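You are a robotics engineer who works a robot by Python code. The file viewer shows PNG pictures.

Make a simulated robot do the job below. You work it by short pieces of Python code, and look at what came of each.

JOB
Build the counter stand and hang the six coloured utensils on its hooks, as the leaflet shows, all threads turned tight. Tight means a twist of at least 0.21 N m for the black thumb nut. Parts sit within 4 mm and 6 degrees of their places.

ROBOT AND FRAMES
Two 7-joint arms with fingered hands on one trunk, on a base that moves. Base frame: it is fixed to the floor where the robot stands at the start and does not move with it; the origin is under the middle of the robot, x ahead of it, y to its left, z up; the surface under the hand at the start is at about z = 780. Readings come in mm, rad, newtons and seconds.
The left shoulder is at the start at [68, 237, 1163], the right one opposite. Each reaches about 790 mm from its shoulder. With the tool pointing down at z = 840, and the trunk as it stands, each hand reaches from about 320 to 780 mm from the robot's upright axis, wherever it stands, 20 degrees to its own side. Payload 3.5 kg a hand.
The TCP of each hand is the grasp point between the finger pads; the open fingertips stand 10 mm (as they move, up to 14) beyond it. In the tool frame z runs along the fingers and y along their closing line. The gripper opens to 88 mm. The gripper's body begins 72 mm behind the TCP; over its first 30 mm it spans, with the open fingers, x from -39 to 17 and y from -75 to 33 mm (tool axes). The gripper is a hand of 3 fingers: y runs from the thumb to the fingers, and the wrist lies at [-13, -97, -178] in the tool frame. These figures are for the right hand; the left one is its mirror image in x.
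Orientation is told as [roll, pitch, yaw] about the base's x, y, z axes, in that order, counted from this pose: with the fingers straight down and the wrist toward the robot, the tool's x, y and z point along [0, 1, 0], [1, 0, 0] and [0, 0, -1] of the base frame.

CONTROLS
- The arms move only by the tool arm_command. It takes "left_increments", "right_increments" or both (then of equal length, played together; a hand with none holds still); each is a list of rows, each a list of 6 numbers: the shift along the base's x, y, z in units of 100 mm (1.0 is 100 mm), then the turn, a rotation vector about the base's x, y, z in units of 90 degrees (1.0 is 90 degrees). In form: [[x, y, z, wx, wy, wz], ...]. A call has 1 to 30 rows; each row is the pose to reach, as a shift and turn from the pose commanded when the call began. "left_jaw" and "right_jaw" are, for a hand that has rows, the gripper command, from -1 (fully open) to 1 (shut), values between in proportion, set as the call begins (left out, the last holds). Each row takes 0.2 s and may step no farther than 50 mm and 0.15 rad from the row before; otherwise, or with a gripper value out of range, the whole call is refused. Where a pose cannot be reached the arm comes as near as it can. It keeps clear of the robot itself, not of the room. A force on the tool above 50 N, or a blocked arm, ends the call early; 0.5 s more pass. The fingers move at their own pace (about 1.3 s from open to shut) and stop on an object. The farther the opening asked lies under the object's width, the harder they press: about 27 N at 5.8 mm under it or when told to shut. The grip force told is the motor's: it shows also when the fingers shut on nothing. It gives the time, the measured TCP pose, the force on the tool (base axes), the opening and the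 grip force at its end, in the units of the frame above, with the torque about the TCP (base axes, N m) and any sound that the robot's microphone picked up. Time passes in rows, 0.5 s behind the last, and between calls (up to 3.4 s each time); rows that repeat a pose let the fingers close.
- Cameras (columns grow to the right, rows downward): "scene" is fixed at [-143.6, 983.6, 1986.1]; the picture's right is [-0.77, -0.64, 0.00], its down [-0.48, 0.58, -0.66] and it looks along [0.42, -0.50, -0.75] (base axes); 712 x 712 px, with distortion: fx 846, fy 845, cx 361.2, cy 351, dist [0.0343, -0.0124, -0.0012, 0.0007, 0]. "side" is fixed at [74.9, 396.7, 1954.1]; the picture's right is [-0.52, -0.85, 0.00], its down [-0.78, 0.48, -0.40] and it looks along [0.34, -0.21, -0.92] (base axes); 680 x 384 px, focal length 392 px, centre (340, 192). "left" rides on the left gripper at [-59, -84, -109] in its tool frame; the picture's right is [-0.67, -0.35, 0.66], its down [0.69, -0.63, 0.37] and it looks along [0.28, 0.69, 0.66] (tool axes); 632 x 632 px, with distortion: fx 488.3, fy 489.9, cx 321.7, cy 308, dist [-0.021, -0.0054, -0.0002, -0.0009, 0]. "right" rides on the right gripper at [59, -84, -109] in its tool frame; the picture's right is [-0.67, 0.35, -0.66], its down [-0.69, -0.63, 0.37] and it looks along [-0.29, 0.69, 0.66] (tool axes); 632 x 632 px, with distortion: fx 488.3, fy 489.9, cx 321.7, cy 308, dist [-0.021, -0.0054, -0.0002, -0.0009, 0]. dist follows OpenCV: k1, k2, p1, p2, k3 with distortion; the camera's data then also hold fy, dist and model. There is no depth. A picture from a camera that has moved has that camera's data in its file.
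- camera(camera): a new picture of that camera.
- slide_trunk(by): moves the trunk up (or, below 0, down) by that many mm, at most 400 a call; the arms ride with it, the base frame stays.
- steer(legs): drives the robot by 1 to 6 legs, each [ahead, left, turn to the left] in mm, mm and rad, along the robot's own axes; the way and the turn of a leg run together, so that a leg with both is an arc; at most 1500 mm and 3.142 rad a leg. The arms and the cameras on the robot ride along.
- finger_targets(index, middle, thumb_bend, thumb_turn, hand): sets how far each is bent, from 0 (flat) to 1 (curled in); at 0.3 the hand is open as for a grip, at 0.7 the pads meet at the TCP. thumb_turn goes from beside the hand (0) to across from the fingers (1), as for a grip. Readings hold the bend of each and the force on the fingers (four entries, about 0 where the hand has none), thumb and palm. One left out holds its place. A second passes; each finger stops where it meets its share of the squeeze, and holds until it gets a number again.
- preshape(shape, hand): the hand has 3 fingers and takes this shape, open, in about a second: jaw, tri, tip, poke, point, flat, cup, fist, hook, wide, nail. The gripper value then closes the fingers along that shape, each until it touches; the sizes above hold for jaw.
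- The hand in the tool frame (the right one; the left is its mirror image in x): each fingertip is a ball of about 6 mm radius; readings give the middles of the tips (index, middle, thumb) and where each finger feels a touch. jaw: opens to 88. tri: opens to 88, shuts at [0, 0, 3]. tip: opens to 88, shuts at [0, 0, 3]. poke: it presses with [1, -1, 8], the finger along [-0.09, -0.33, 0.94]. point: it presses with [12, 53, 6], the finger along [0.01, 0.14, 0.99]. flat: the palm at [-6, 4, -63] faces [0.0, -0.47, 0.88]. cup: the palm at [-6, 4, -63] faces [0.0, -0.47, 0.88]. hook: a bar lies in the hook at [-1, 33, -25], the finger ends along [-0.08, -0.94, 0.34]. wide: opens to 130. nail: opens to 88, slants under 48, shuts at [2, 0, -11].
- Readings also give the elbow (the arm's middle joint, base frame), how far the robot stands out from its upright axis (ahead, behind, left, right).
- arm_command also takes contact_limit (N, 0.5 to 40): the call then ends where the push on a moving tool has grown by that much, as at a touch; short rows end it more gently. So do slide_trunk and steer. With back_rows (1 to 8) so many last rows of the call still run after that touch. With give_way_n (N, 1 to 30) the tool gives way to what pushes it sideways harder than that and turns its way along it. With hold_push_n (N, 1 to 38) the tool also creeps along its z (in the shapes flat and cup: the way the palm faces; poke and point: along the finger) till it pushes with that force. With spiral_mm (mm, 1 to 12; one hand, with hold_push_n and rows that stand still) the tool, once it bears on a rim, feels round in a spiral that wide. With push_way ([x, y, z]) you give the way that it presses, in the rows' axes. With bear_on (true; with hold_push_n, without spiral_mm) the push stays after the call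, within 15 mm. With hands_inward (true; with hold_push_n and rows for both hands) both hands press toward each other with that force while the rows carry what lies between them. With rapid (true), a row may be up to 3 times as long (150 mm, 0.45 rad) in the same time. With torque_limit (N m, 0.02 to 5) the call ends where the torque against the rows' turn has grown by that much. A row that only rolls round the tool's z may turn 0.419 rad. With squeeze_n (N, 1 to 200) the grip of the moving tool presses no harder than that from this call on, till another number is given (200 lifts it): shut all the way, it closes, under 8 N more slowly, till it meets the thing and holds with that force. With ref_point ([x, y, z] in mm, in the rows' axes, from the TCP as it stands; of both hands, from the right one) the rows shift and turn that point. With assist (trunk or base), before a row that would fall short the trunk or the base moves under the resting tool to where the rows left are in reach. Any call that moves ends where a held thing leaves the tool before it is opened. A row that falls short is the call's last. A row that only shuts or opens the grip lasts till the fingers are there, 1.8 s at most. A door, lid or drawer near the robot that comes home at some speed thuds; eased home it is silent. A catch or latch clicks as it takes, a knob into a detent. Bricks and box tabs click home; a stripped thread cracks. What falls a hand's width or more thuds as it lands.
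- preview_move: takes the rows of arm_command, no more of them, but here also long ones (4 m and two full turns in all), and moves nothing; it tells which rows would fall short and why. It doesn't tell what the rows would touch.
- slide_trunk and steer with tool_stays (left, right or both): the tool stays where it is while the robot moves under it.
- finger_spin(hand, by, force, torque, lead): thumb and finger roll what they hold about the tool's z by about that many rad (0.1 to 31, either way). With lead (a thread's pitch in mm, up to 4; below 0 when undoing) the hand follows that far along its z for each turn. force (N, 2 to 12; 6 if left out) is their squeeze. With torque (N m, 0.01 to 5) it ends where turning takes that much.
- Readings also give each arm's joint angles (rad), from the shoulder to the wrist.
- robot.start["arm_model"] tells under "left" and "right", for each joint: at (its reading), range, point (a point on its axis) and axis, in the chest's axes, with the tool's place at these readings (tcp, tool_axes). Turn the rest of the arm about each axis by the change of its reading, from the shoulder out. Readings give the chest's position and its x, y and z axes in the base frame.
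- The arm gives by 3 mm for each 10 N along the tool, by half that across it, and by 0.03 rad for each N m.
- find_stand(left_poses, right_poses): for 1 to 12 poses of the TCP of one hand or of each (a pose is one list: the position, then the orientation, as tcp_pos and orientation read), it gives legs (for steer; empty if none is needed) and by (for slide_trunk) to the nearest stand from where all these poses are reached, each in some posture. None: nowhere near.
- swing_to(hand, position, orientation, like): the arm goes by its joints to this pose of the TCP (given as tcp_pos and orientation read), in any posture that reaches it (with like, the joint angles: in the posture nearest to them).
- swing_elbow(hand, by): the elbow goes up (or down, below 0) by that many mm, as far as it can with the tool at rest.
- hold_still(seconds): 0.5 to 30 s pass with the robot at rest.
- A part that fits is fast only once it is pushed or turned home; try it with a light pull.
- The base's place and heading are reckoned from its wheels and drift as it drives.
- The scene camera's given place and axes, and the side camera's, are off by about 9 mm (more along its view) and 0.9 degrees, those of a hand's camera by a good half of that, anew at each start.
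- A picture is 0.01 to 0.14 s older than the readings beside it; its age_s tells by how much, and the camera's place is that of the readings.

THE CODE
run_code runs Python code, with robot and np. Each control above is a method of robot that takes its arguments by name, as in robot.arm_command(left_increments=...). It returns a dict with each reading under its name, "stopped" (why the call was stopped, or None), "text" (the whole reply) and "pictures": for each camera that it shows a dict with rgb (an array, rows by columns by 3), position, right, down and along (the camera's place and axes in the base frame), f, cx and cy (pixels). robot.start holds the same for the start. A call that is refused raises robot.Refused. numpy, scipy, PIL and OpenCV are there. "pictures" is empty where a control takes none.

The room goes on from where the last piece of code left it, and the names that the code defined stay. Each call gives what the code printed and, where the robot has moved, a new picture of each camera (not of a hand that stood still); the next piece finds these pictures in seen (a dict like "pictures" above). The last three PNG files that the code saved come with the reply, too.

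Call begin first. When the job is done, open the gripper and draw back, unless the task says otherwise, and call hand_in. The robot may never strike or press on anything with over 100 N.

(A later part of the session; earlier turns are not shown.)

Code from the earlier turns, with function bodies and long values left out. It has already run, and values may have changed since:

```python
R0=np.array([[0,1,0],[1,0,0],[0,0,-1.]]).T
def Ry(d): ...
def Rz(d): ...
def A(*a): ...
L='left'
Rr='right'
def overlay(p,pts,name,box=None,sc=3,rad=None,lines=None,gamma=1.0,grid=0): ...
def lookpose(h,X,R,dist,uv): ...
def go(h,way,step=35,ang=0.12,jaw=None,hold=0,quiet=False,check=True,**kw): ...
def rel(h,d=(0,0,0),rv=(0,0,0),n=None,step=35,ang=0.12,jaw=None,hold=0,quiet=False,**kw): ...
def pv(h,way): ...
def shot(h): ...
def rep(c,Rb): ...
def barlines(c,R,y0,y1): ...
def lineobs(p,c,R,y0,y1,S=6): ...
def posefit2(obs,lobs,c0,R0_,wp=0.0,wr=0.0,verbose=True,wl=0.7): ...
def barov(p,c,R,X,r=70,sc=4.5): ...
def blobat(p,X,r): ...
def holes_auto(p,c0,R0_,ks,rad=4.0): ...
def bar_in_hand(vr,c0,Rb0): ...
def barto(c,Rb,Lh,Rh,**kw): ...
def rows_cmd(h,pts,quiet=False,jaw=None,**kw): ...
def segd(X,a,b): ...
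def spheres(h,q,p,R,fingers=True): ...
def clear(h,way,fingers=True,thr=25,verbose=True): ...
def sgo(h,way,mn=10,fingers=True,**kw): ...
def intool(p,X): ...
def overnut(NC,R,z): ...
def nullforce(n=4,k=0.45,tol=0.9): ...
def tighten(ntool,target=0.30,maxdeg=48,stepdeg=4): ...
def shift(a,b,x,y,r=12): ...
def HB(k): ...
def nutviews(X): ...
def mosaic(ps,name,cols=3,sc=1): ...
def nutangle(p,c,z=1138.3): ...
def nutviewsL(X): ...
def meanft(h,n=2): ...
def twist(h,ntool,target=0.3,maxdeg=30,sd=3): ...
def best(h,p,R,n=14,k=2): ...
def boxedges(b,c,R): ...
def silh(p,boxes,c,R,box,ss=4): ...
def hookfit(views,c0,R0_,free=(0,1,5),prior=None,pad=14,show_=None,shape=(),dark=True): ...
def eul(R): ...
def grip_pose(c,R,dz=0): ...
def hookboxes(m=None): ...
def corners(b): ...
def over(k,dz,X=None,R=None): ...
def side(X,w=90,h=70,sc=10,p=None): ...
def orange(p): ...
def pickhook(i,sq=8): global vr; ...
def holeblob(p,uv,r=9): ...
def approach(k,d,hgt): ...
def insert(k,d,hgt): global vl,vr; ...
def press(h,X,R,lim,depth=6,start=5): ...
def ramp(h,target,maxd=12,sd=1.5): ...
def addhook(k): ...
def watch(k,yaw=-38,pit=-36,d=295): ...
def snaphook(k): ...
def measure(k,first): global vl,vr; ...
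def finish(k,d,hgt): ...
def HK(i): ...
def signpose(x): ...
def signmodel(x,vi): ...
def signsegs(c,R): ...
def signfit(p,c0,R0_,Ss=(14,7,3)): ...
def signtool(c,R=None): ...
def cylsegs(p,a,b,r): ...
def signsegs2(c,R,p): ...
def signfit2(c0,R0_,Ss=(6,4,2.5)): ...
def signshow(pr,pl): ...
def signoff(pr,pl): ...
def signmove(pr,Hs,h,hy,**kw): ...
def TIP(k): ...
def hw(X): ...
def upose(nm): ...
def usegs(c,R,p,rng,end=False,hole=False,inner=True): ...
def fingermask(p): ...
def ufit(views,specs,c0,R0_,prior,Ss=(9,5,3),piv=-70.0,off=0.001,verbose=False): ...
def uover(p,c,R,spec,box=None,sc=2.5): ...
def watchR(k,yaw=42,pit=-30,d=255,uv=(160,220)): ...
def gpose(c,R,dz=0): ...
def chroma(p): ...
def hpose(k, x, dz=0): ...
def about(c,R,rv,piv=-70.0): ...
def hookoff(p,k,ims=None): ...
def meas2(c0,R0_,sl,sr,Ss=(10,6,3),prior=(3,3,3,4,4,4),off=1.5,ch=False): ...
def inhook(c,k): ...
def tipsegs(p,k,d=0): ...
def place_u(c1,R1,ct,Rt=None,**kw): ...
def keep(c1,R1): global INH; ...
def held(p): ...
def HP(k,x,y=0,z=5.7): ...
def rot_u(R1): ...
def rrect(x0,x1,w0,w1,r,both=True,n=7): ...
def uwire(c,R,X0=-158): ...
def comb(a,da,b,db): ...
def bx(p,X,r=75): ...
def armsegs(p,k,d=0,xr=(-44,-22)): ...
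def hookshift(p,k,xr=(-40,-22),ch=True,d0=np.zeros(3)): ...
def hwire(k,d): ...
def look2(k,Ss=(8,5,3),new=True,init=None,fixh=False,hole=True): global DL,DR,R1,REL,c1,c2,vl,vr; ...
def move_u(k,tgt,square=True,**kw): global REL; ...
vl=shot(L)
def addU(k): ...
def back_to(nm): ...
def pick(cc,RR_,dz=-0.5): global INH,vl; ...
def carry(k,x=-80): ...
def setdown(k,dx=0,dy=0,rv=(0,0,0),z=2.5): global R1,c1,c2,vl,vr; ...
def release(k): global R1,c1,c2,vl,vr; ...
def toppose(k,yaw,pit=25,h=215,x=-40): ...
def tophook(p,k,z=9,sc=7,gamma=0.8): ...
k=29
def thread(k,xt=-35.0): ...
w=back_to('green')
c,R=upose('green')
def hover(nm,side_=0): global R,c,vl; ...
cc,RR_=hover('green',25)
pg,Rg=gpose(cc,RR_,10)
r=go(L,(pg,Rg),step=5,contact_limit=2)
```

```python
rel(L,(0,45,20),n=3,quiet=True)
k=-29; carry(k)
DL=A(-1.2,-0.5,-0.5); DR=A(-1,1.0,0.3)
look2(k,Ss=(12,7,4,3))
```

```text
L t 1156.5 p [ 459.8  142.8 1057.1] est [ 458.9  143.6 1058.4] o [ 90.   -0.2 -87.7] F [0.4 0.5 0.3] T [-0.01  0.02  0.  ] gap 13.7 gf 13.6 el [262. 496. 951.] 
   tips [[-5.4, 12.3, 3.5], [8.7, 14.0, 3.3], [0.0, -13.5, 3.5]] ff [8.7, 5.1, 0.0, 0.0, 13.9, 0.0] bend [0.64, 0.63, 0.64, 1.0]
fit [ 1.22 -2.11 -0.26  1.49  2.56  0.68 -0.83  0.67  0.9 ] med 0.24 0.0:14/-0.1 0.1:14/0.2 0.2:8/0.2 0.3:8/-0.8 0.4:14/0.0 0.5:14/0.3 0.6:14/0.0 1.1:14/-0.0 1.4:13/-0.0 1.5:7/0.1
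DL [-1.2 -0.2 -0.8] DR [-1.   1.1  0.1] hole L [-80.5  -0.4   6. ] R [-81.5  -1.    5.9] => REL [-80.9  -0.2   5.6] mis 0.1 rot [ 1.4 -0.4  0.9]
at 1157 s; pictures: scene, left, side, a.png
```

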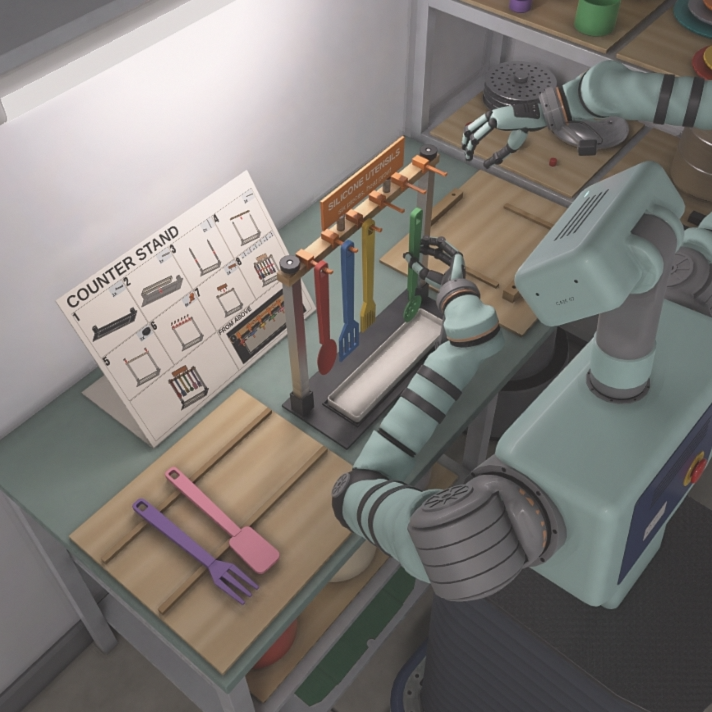

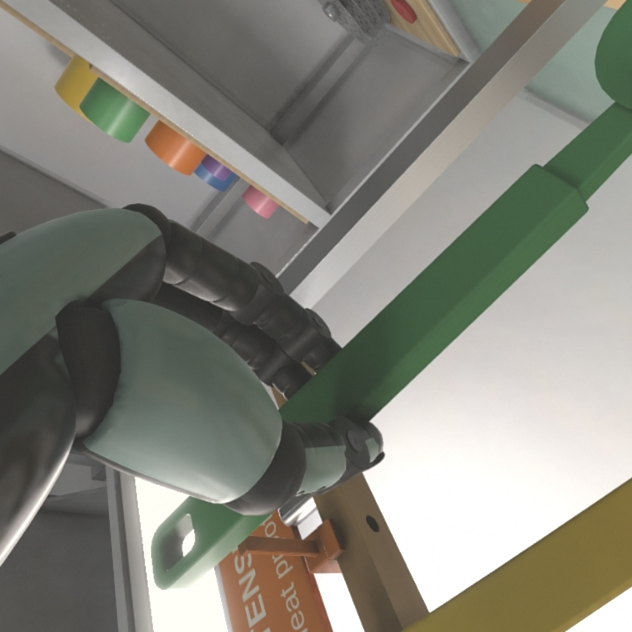

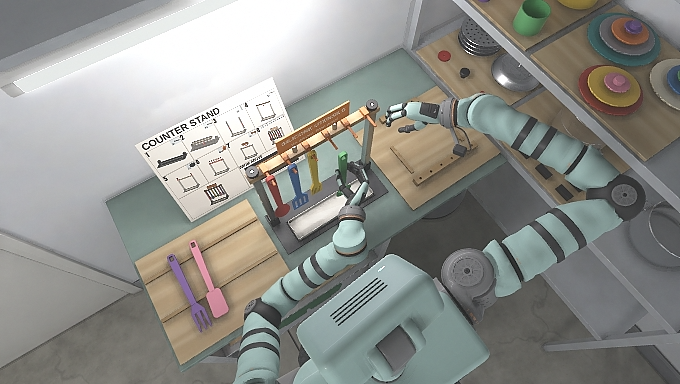

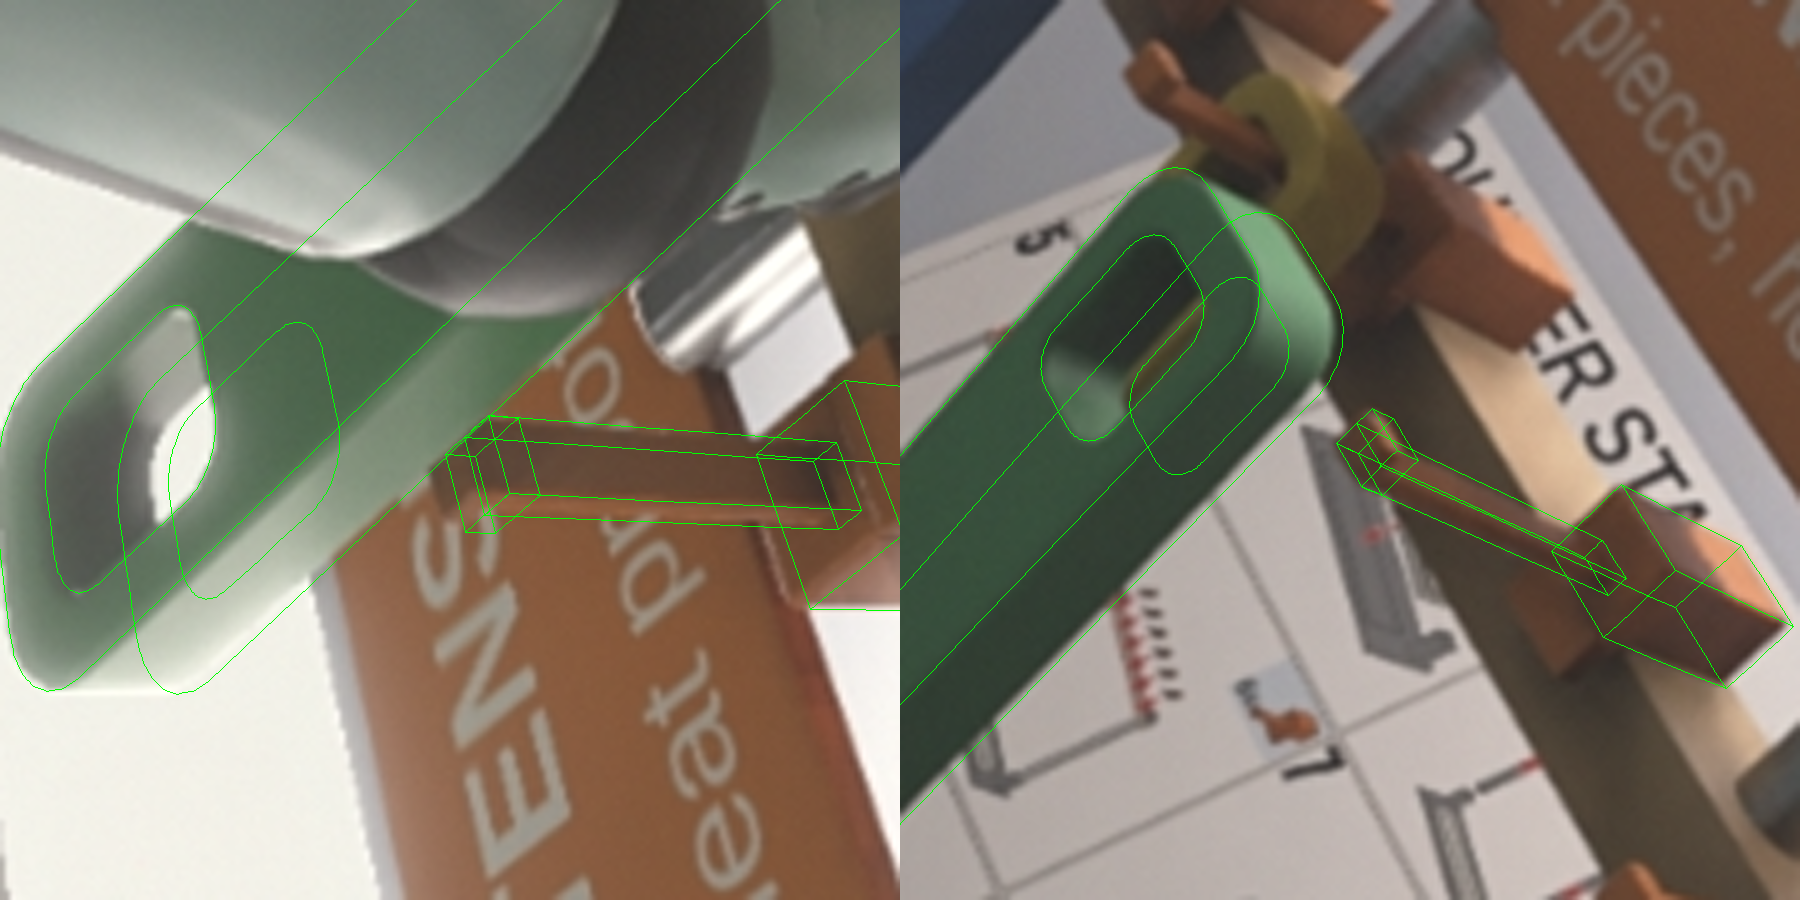

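```python
DL=A(-1.8,-0.8,-1.0)
move_u(k,(-66,-0.5,5.9),n=3)
look2(k,Ss=(6,4,3),fixh=True)
```

```text
L t 1157.4 p [ 472.   145.4 1057.9] est [ 472.9  145.1 1058.5] o [ 89.4   0.6 -88.9] F [-0.6 -0.1 -0.6] T [-0.02  0.02  0.01] gap 13.2 gf 14.2 el [274. 497. 956.] 
fit [ 0.55  0.26 -0.2   0.26 -0.05 -0.65 -2.15 -0.26  0.8 ] med 0.25 0.0:14/-0.0 0.1:14/0.1 0.2:6/0.6 0.3:12/-0.2 0.4:3/0.3 0.5:14/0.0 0.6:14/0.0 1.1:14/-0.2 1.4:14/0.0 1.5:9/0.3
DL [-1.8 -0.8 -1. ] DR [-1.   1.1  0.1] hole L [-65.8  -0.3   7.1] R [-68.8  -2.4   6.8] => REL [-66.6   0.1   5.9] mis 0.7 rot [ 0.5  0.1 -0.6]
at 1157 s; pictures: scene, left, side, a.png
```

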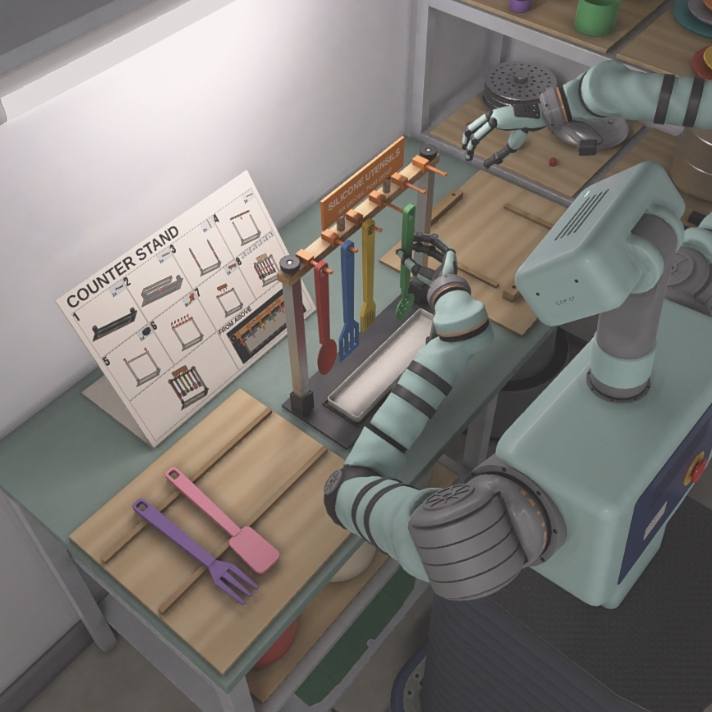

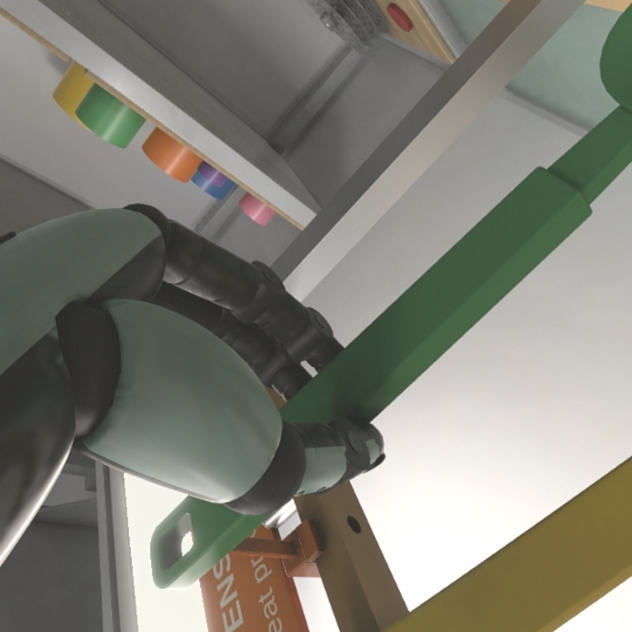

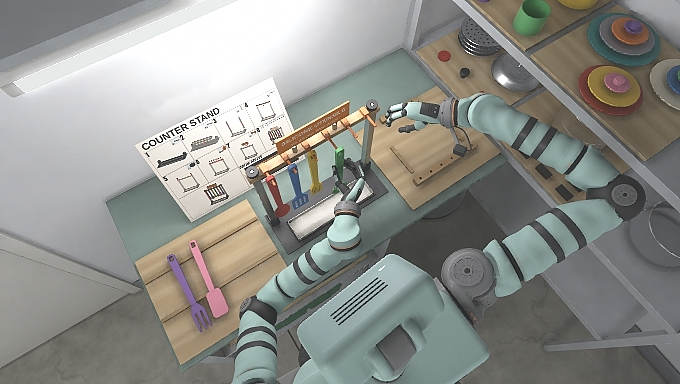

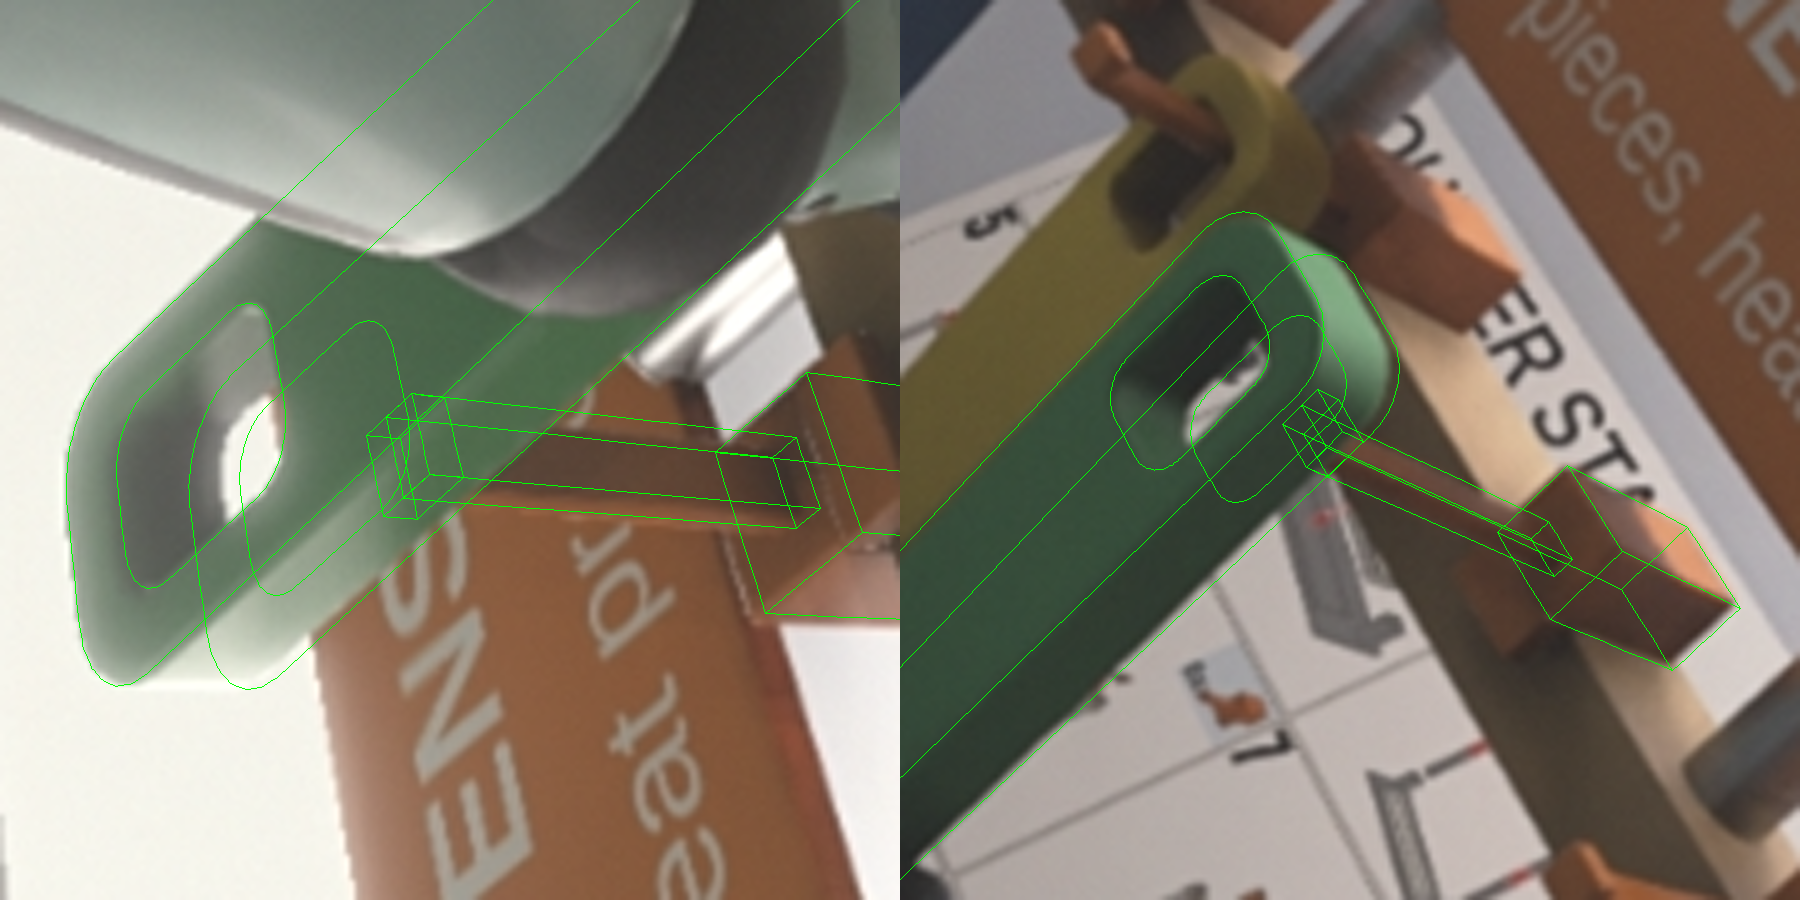

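```python
REL=A(-66.2,-0.3,6.0); thread(k,-35.5)
```

```text
L t 1159.7 p [ 492.1  145.9 1058.3] est [ 492.8  146.2 1058.3] o [ 89.4   0.6 -88.9] F [0.2 0.2 0.2] T [ 0.02  0.01 -0.01] gap 13.2 gf 13.4 el [276. 504. 963.] 
 L t 1160.9 p [ 504.3  146.4 1053.6] est [ 503.6  146.5 1054.6] o [ 89.4   0.6 -88.9] F [-0.1  0.1 -0.9] T [-0.01  0.03 -0.01] gap 13.2 gf 14.0 el [282. 508. 964.] 
fit [-0.37  0.    0.06 -2.6  -0.53  0.35 -0.43  1.53  0.11] med 0.15 0.0:14/-0.1 0.1:14/0.2 0.2:9/0.3 0.3:13/-0.7 0.4:14/-0.1 1.1:10/0.1 1.3:2/-0.3 1.4:5/-0.1
DL [-1.8 -0.8 -1. ] DR [-1.   1.1  0.1] hole L [-35.1   0.3   2.6] R [-36.3  -0.    1.6] => REL [-35.8   0.7   1.6] mis 0.6 rot [-2.2 -0.4 -0.2]
at 1161 s; pictures: scene, left, side, a.png
```

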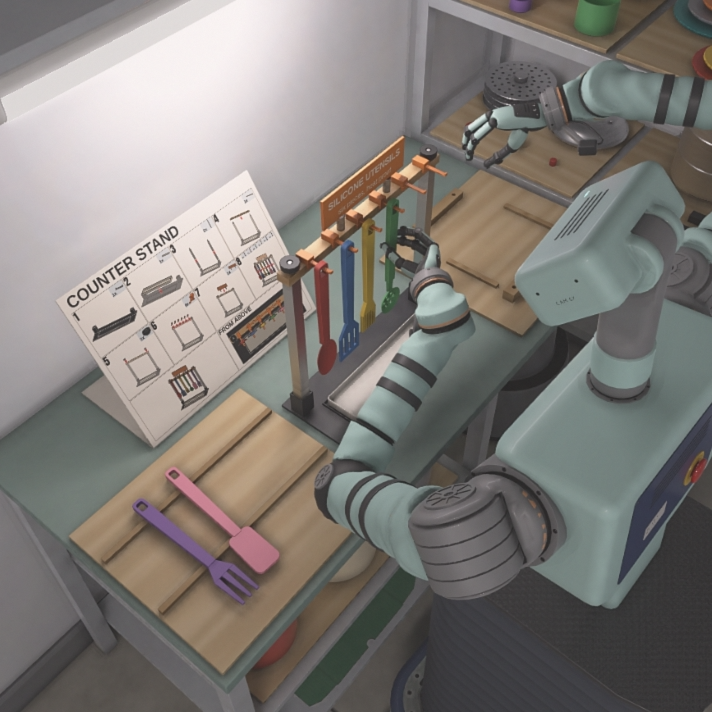

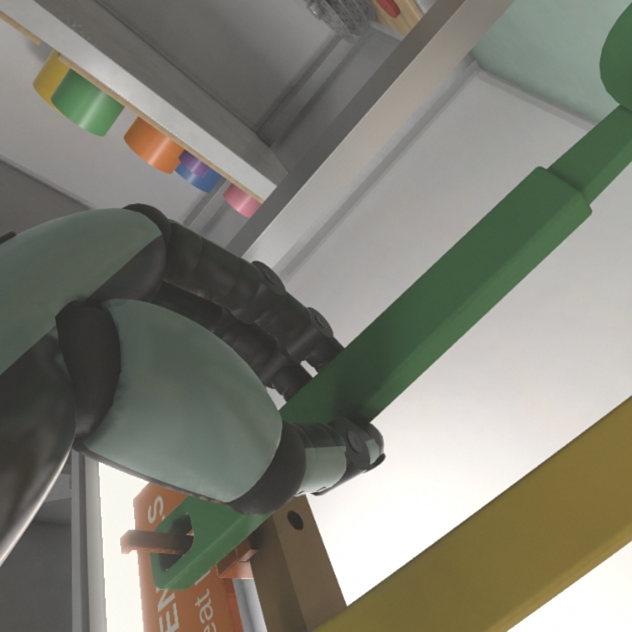

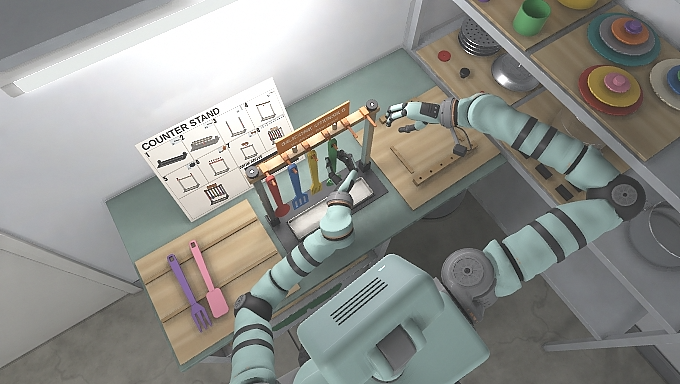

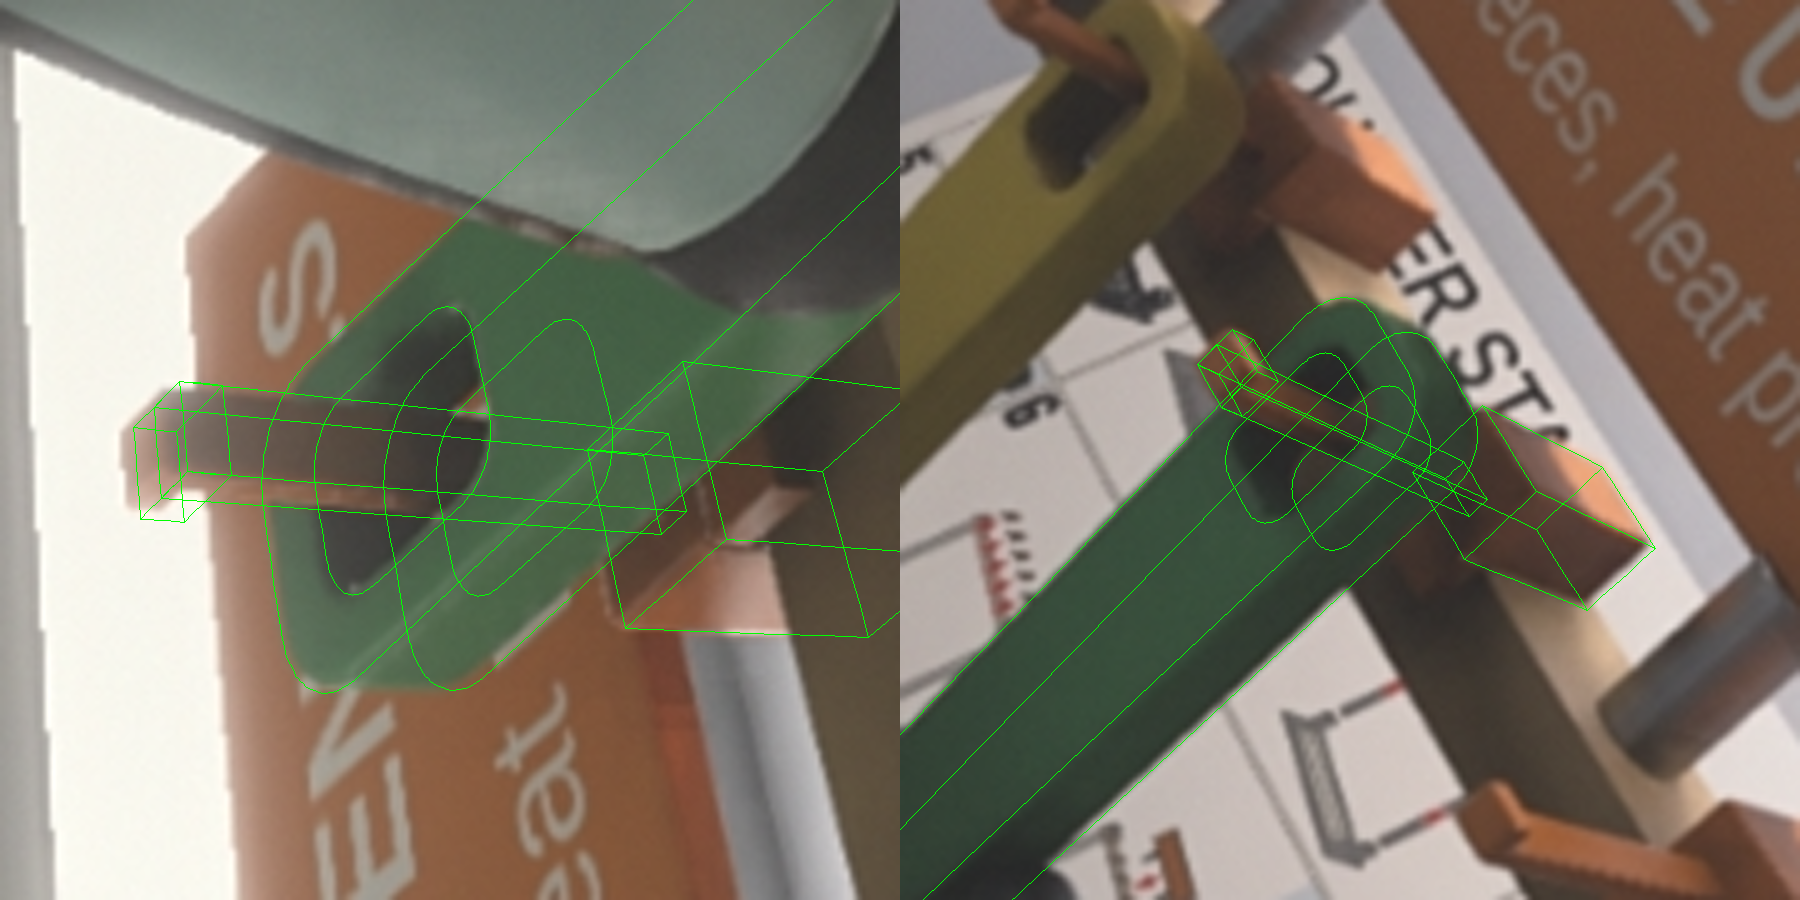

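```python
setdown(k,dx=0.3,dy=-0.5,rv=(0,0,0),z=1.8)
```

```text
L t 1161.8 p [ 504.   146.5 1050. ] est [ 503.9  146.2 1051.1] o [ 89.4   0.6 -88.9] F [-0.3  0.5 -0.9] T [0.03 0.02 0.01] gap 13.2 gf 13.7 el [284. 508. 966.] 
 L t 1163.4 p [ 504.5  146.6 1049.9] est [ 504.5  146.6 1049.9] o [ 89.4   0.6 -88.9] F [-0.6 -0.2  0.6] T [0.01 0.01 0.05] gap 13.2 gf 13.9 el [284. 508. 966.] STOP: stopped in row 6 (left hand): the force on the tool changed by as much as was asked; the commanded pose now lies on the row's line, as far along as th
F [0.   0.45 0.35]
fit [-0.2   0.43  0.25 -1.55 -1.83  1.04 -0.71  0.53 -0.09] med 0.11 0.0:14/-0.1 0.1:14/0.1 0.2:11/0.1 0.3:12/-0.5 0.4:12/-0.0 1.1:11/-0.0 1.4:6/0.1
DL [-1.8 -0.8 -1. ] DR [-1.   1.1  0.1] hole L [-37.1   2.2  -2. ] R [-38.7   0.9  -3.3] => REL [-37.7   2.3  -3.3] mis 1.3 rot [-3.7 -2.2  0.8]
at 1164 s; pictures: scene, left, side, a.png
```

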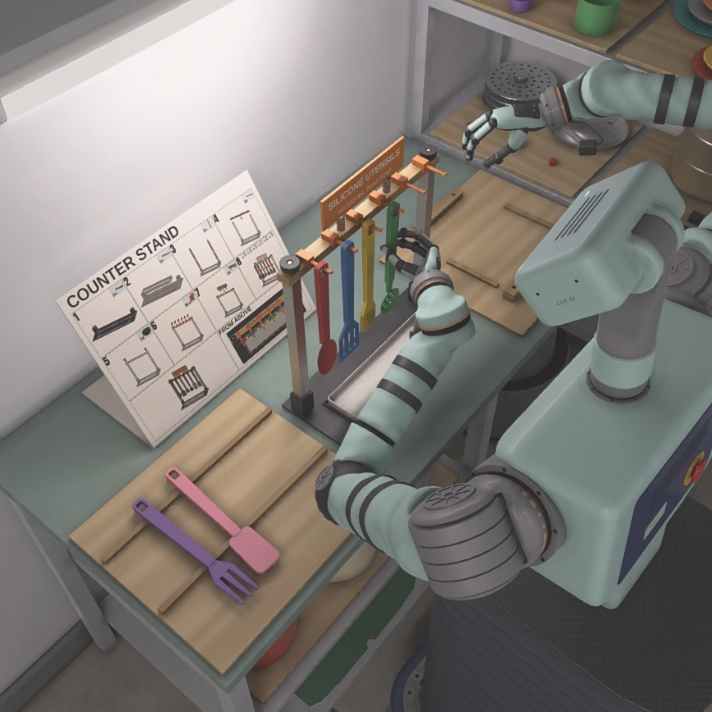

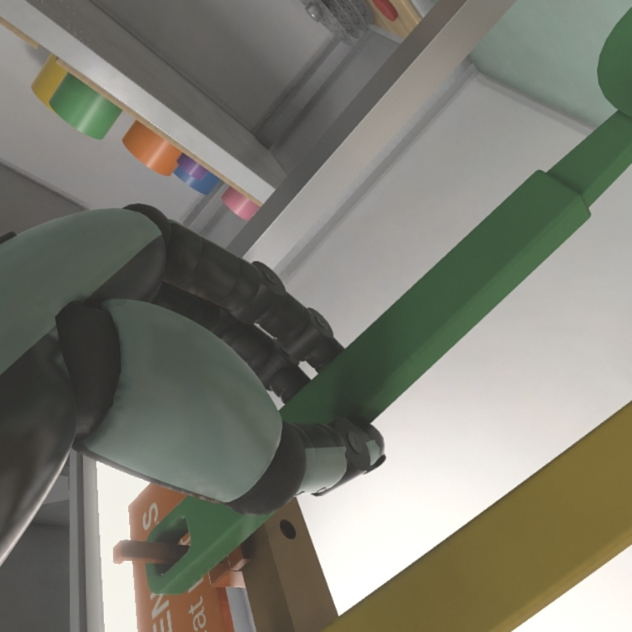

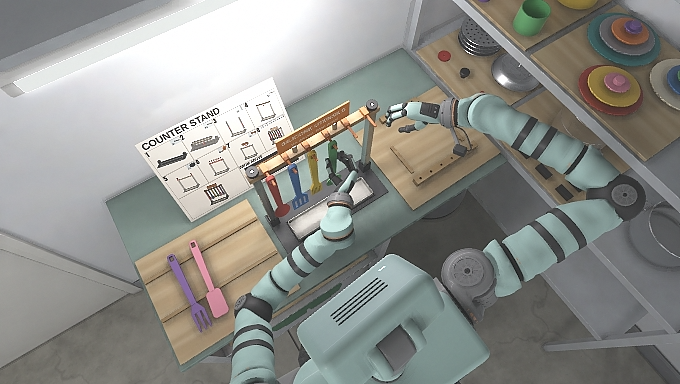

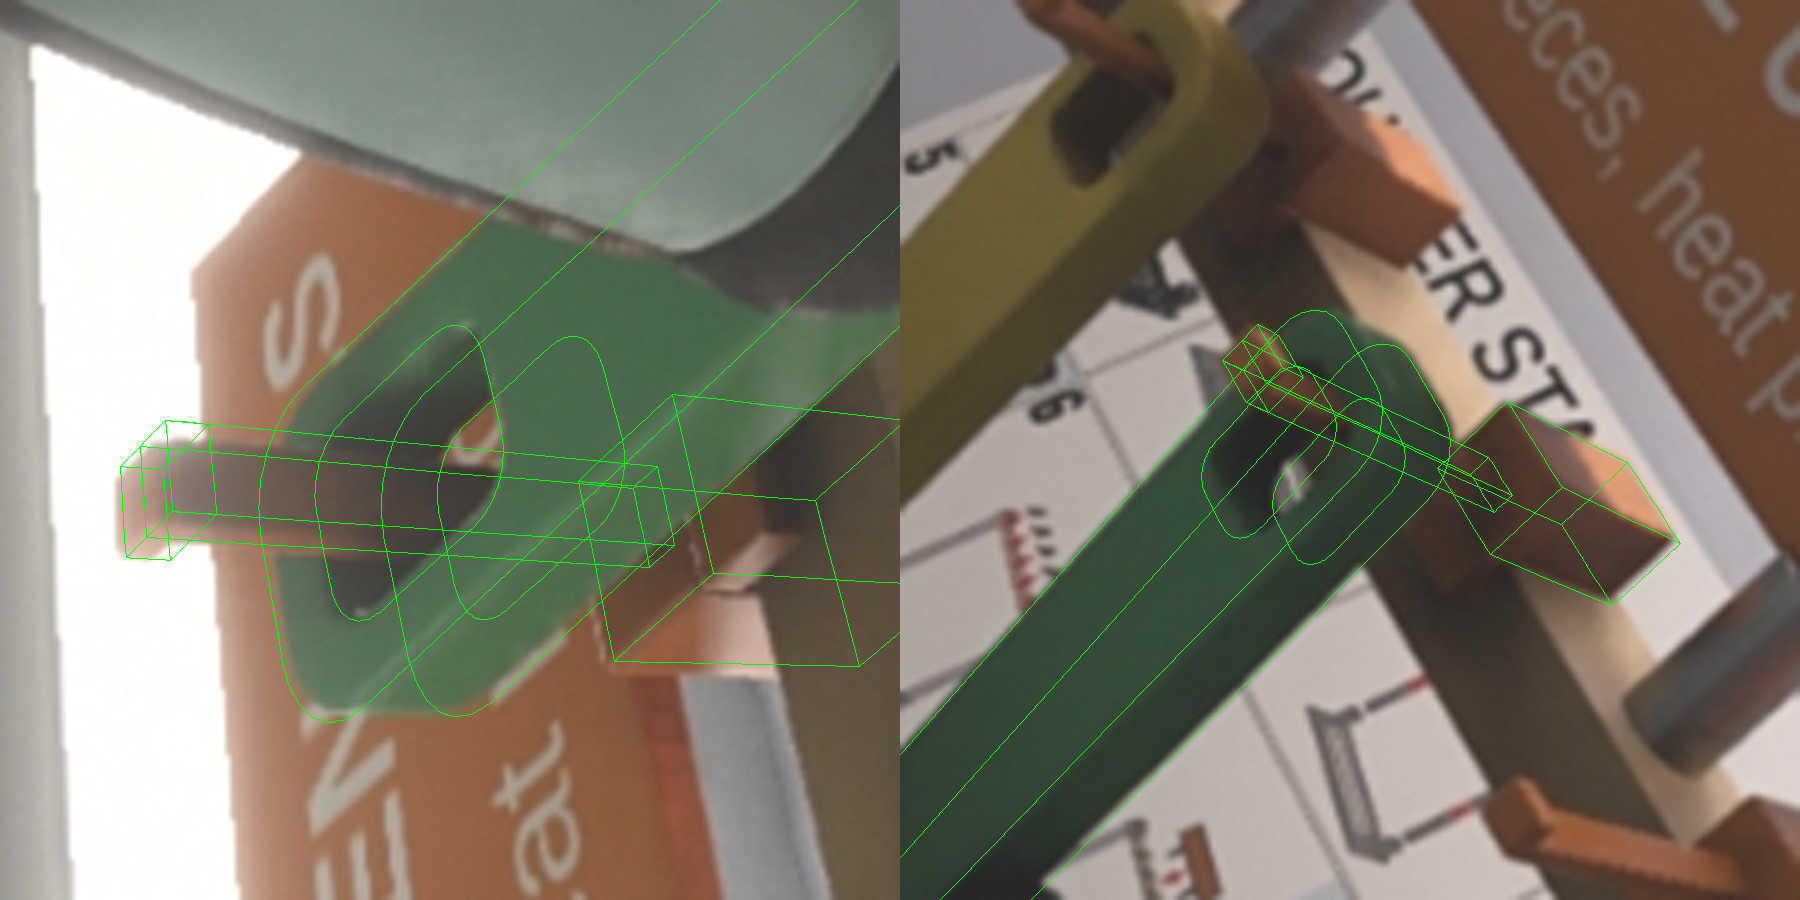

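```python
rel(L,(0,0,2.5),n=2,quiet=True)
setdown(k,dx=1.8,dy=-1.3,rv=(0,1.8,-0.6),z=-0.6)
```

```text
L t 1166.0 p [ 502.9  144.9 1052.2] est [ 504.1  145.6 1051.7] o [ 87.8   1.1 -89. ] F [ 0.8 -0.1 -1.2] T [-0.01  0.    0.02] gap 13.2 gf 14.5 el [283. 503. 968.] 
 L t 1167.9 p [ 504.1  145.9 1050.5] est [ 504.1  145.9 1050.5] o [ 87.8   1.1 -88.9] F [-0.2 -0.2  1.7] T [-0.02 -0.01 -0.02] gap 13.2 gf 13.7 el [281. 507. 967.] STOP: stopped in row 7 (left hand): the force on the tool changed by as much as was asked; the commanded pose now lies on the row's line, as far along as th
F [-0.3  -0.25  0.35]
fit [ 0.47 -0.17 -0.29 -2.05 -0.46 -0.   -2.47  0.05 -0.48] med 0.11 0.0:14/-0.1 0.1:14/0.1 0.2:10/0.1 0.3:11/-0.2 0.4:9/-0.0 1.1:11/0.1 1.2:1/1.8 1.3:2/-0.4 1.4:6/-0.0
DL [-1.8 -0.8 -1. ] DR [-1.   1.1  0.1] hole L [-35.9   0.2  -1.1] R [-39.2  -1.6  -2.8] => REL [-37.2   0.7  -3.3] mis 1.5 rot [-5.7 -1.1  0.4]
at 1169 s; pictures: scene, side, a.png
```

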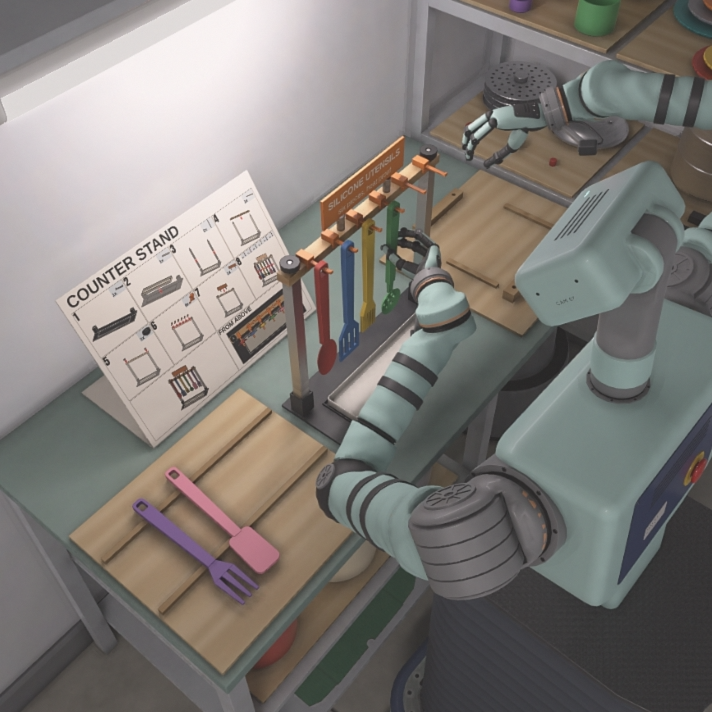

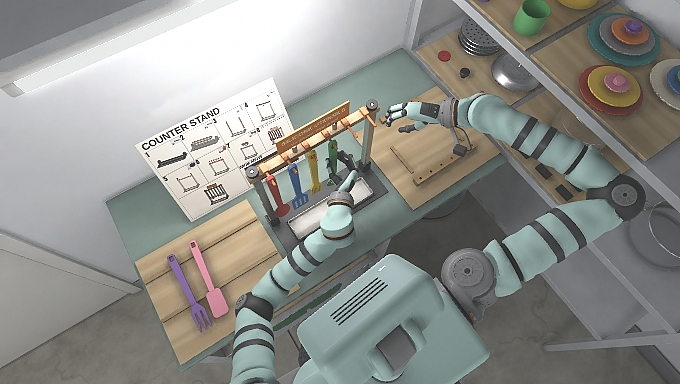

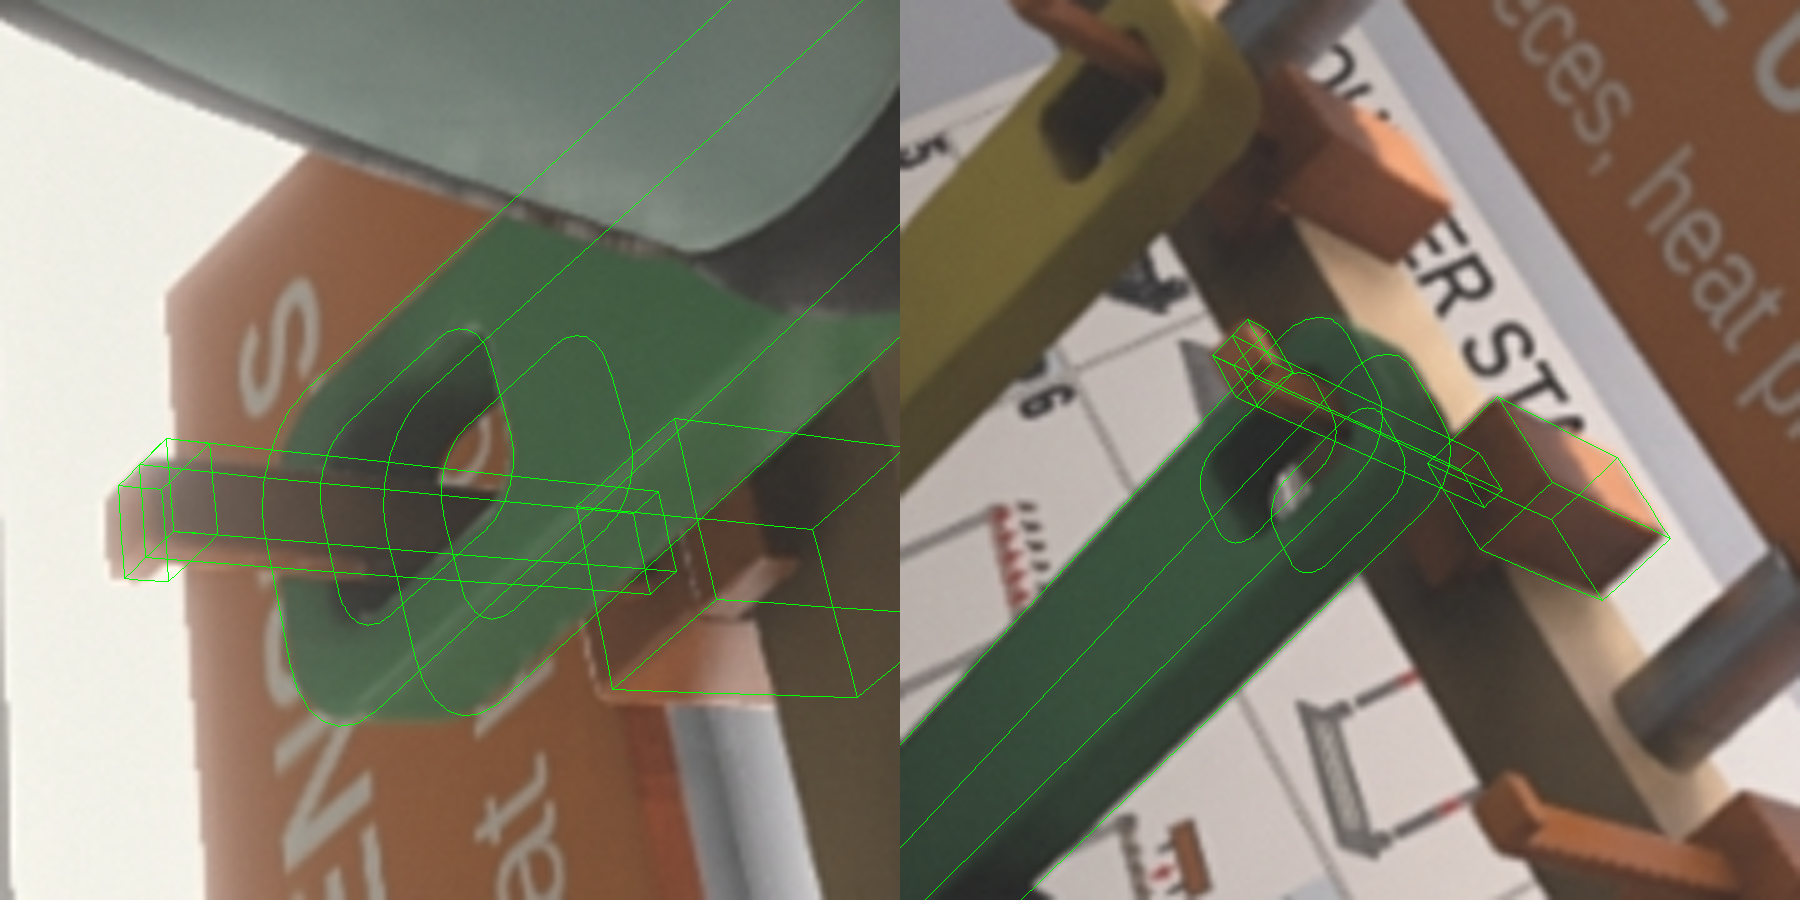

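```python
release(k)
pw=lookpose(Rr,TIP(-87),Rz(42)@Ry(-30)@R0,255,(160,220)); print(pw,clear(Rr,(pw,Rz(42)@Ry(-30)@R0),thr=120))
```

```text
L t 1173.4 p [ 471.4  144.9 1052.1] est [ 471.4  144.6 1051.2] o [ 87.8   1.2 -89. ] F [0.1 0.1 0.5] T [ 0.02 -0.01 -0.02] gap 35.5 gf 0.1 el [267. 501. 951.] 
still L t 1175.4 p [ 471.6  144.9 1052. ] est [ 471.4  144.6 1051.2] o [ 87.8   1.2 -88.9] F [-0.1 -0.1  0.2] T [-0.01  0.01 -0.02] gap 35.5 gf 0.1 el [267. 496. 950.] 
fit [-2.11 -0.31  0.18  0.48 -2.19 -1.46 -0.23  5.68  0.06] med 0.05 0.3:5/0.0 0.4:5/-0.1 1.0:3/0.2 1.1:2/-0.2 1.3:11/0.0 1.4:8/0.0
hung [-36.3  -1.4  -4. ] [-37.2   2.4  -5.1] [ 0.5 -2.2 -1.5]
   clear right {'postR': (68, 'tip', [445.0, -12.0, 1168.0]), 'bar': (80, 'tip', [445.0, -12.0, 1168.0]), 'hook-87': (88, 'tip', [445.0, -12.0, 1168.0]), 'hook-145': (51, 'tip', [445.0, -12.0, 1168.0]), 'sign0': (103, 'tip', [445.0, -12.0, 1168.0]), 'sign1': (102, 'tip', [445.0, -12.0, 1168.0]), 'sign2': (100, 'fing', [445.0, -12.0, 1168.0])}
[ 446.543  -50.431 1168.455] 51
at 1175 s; pictures: scene, left, side, b.png
```

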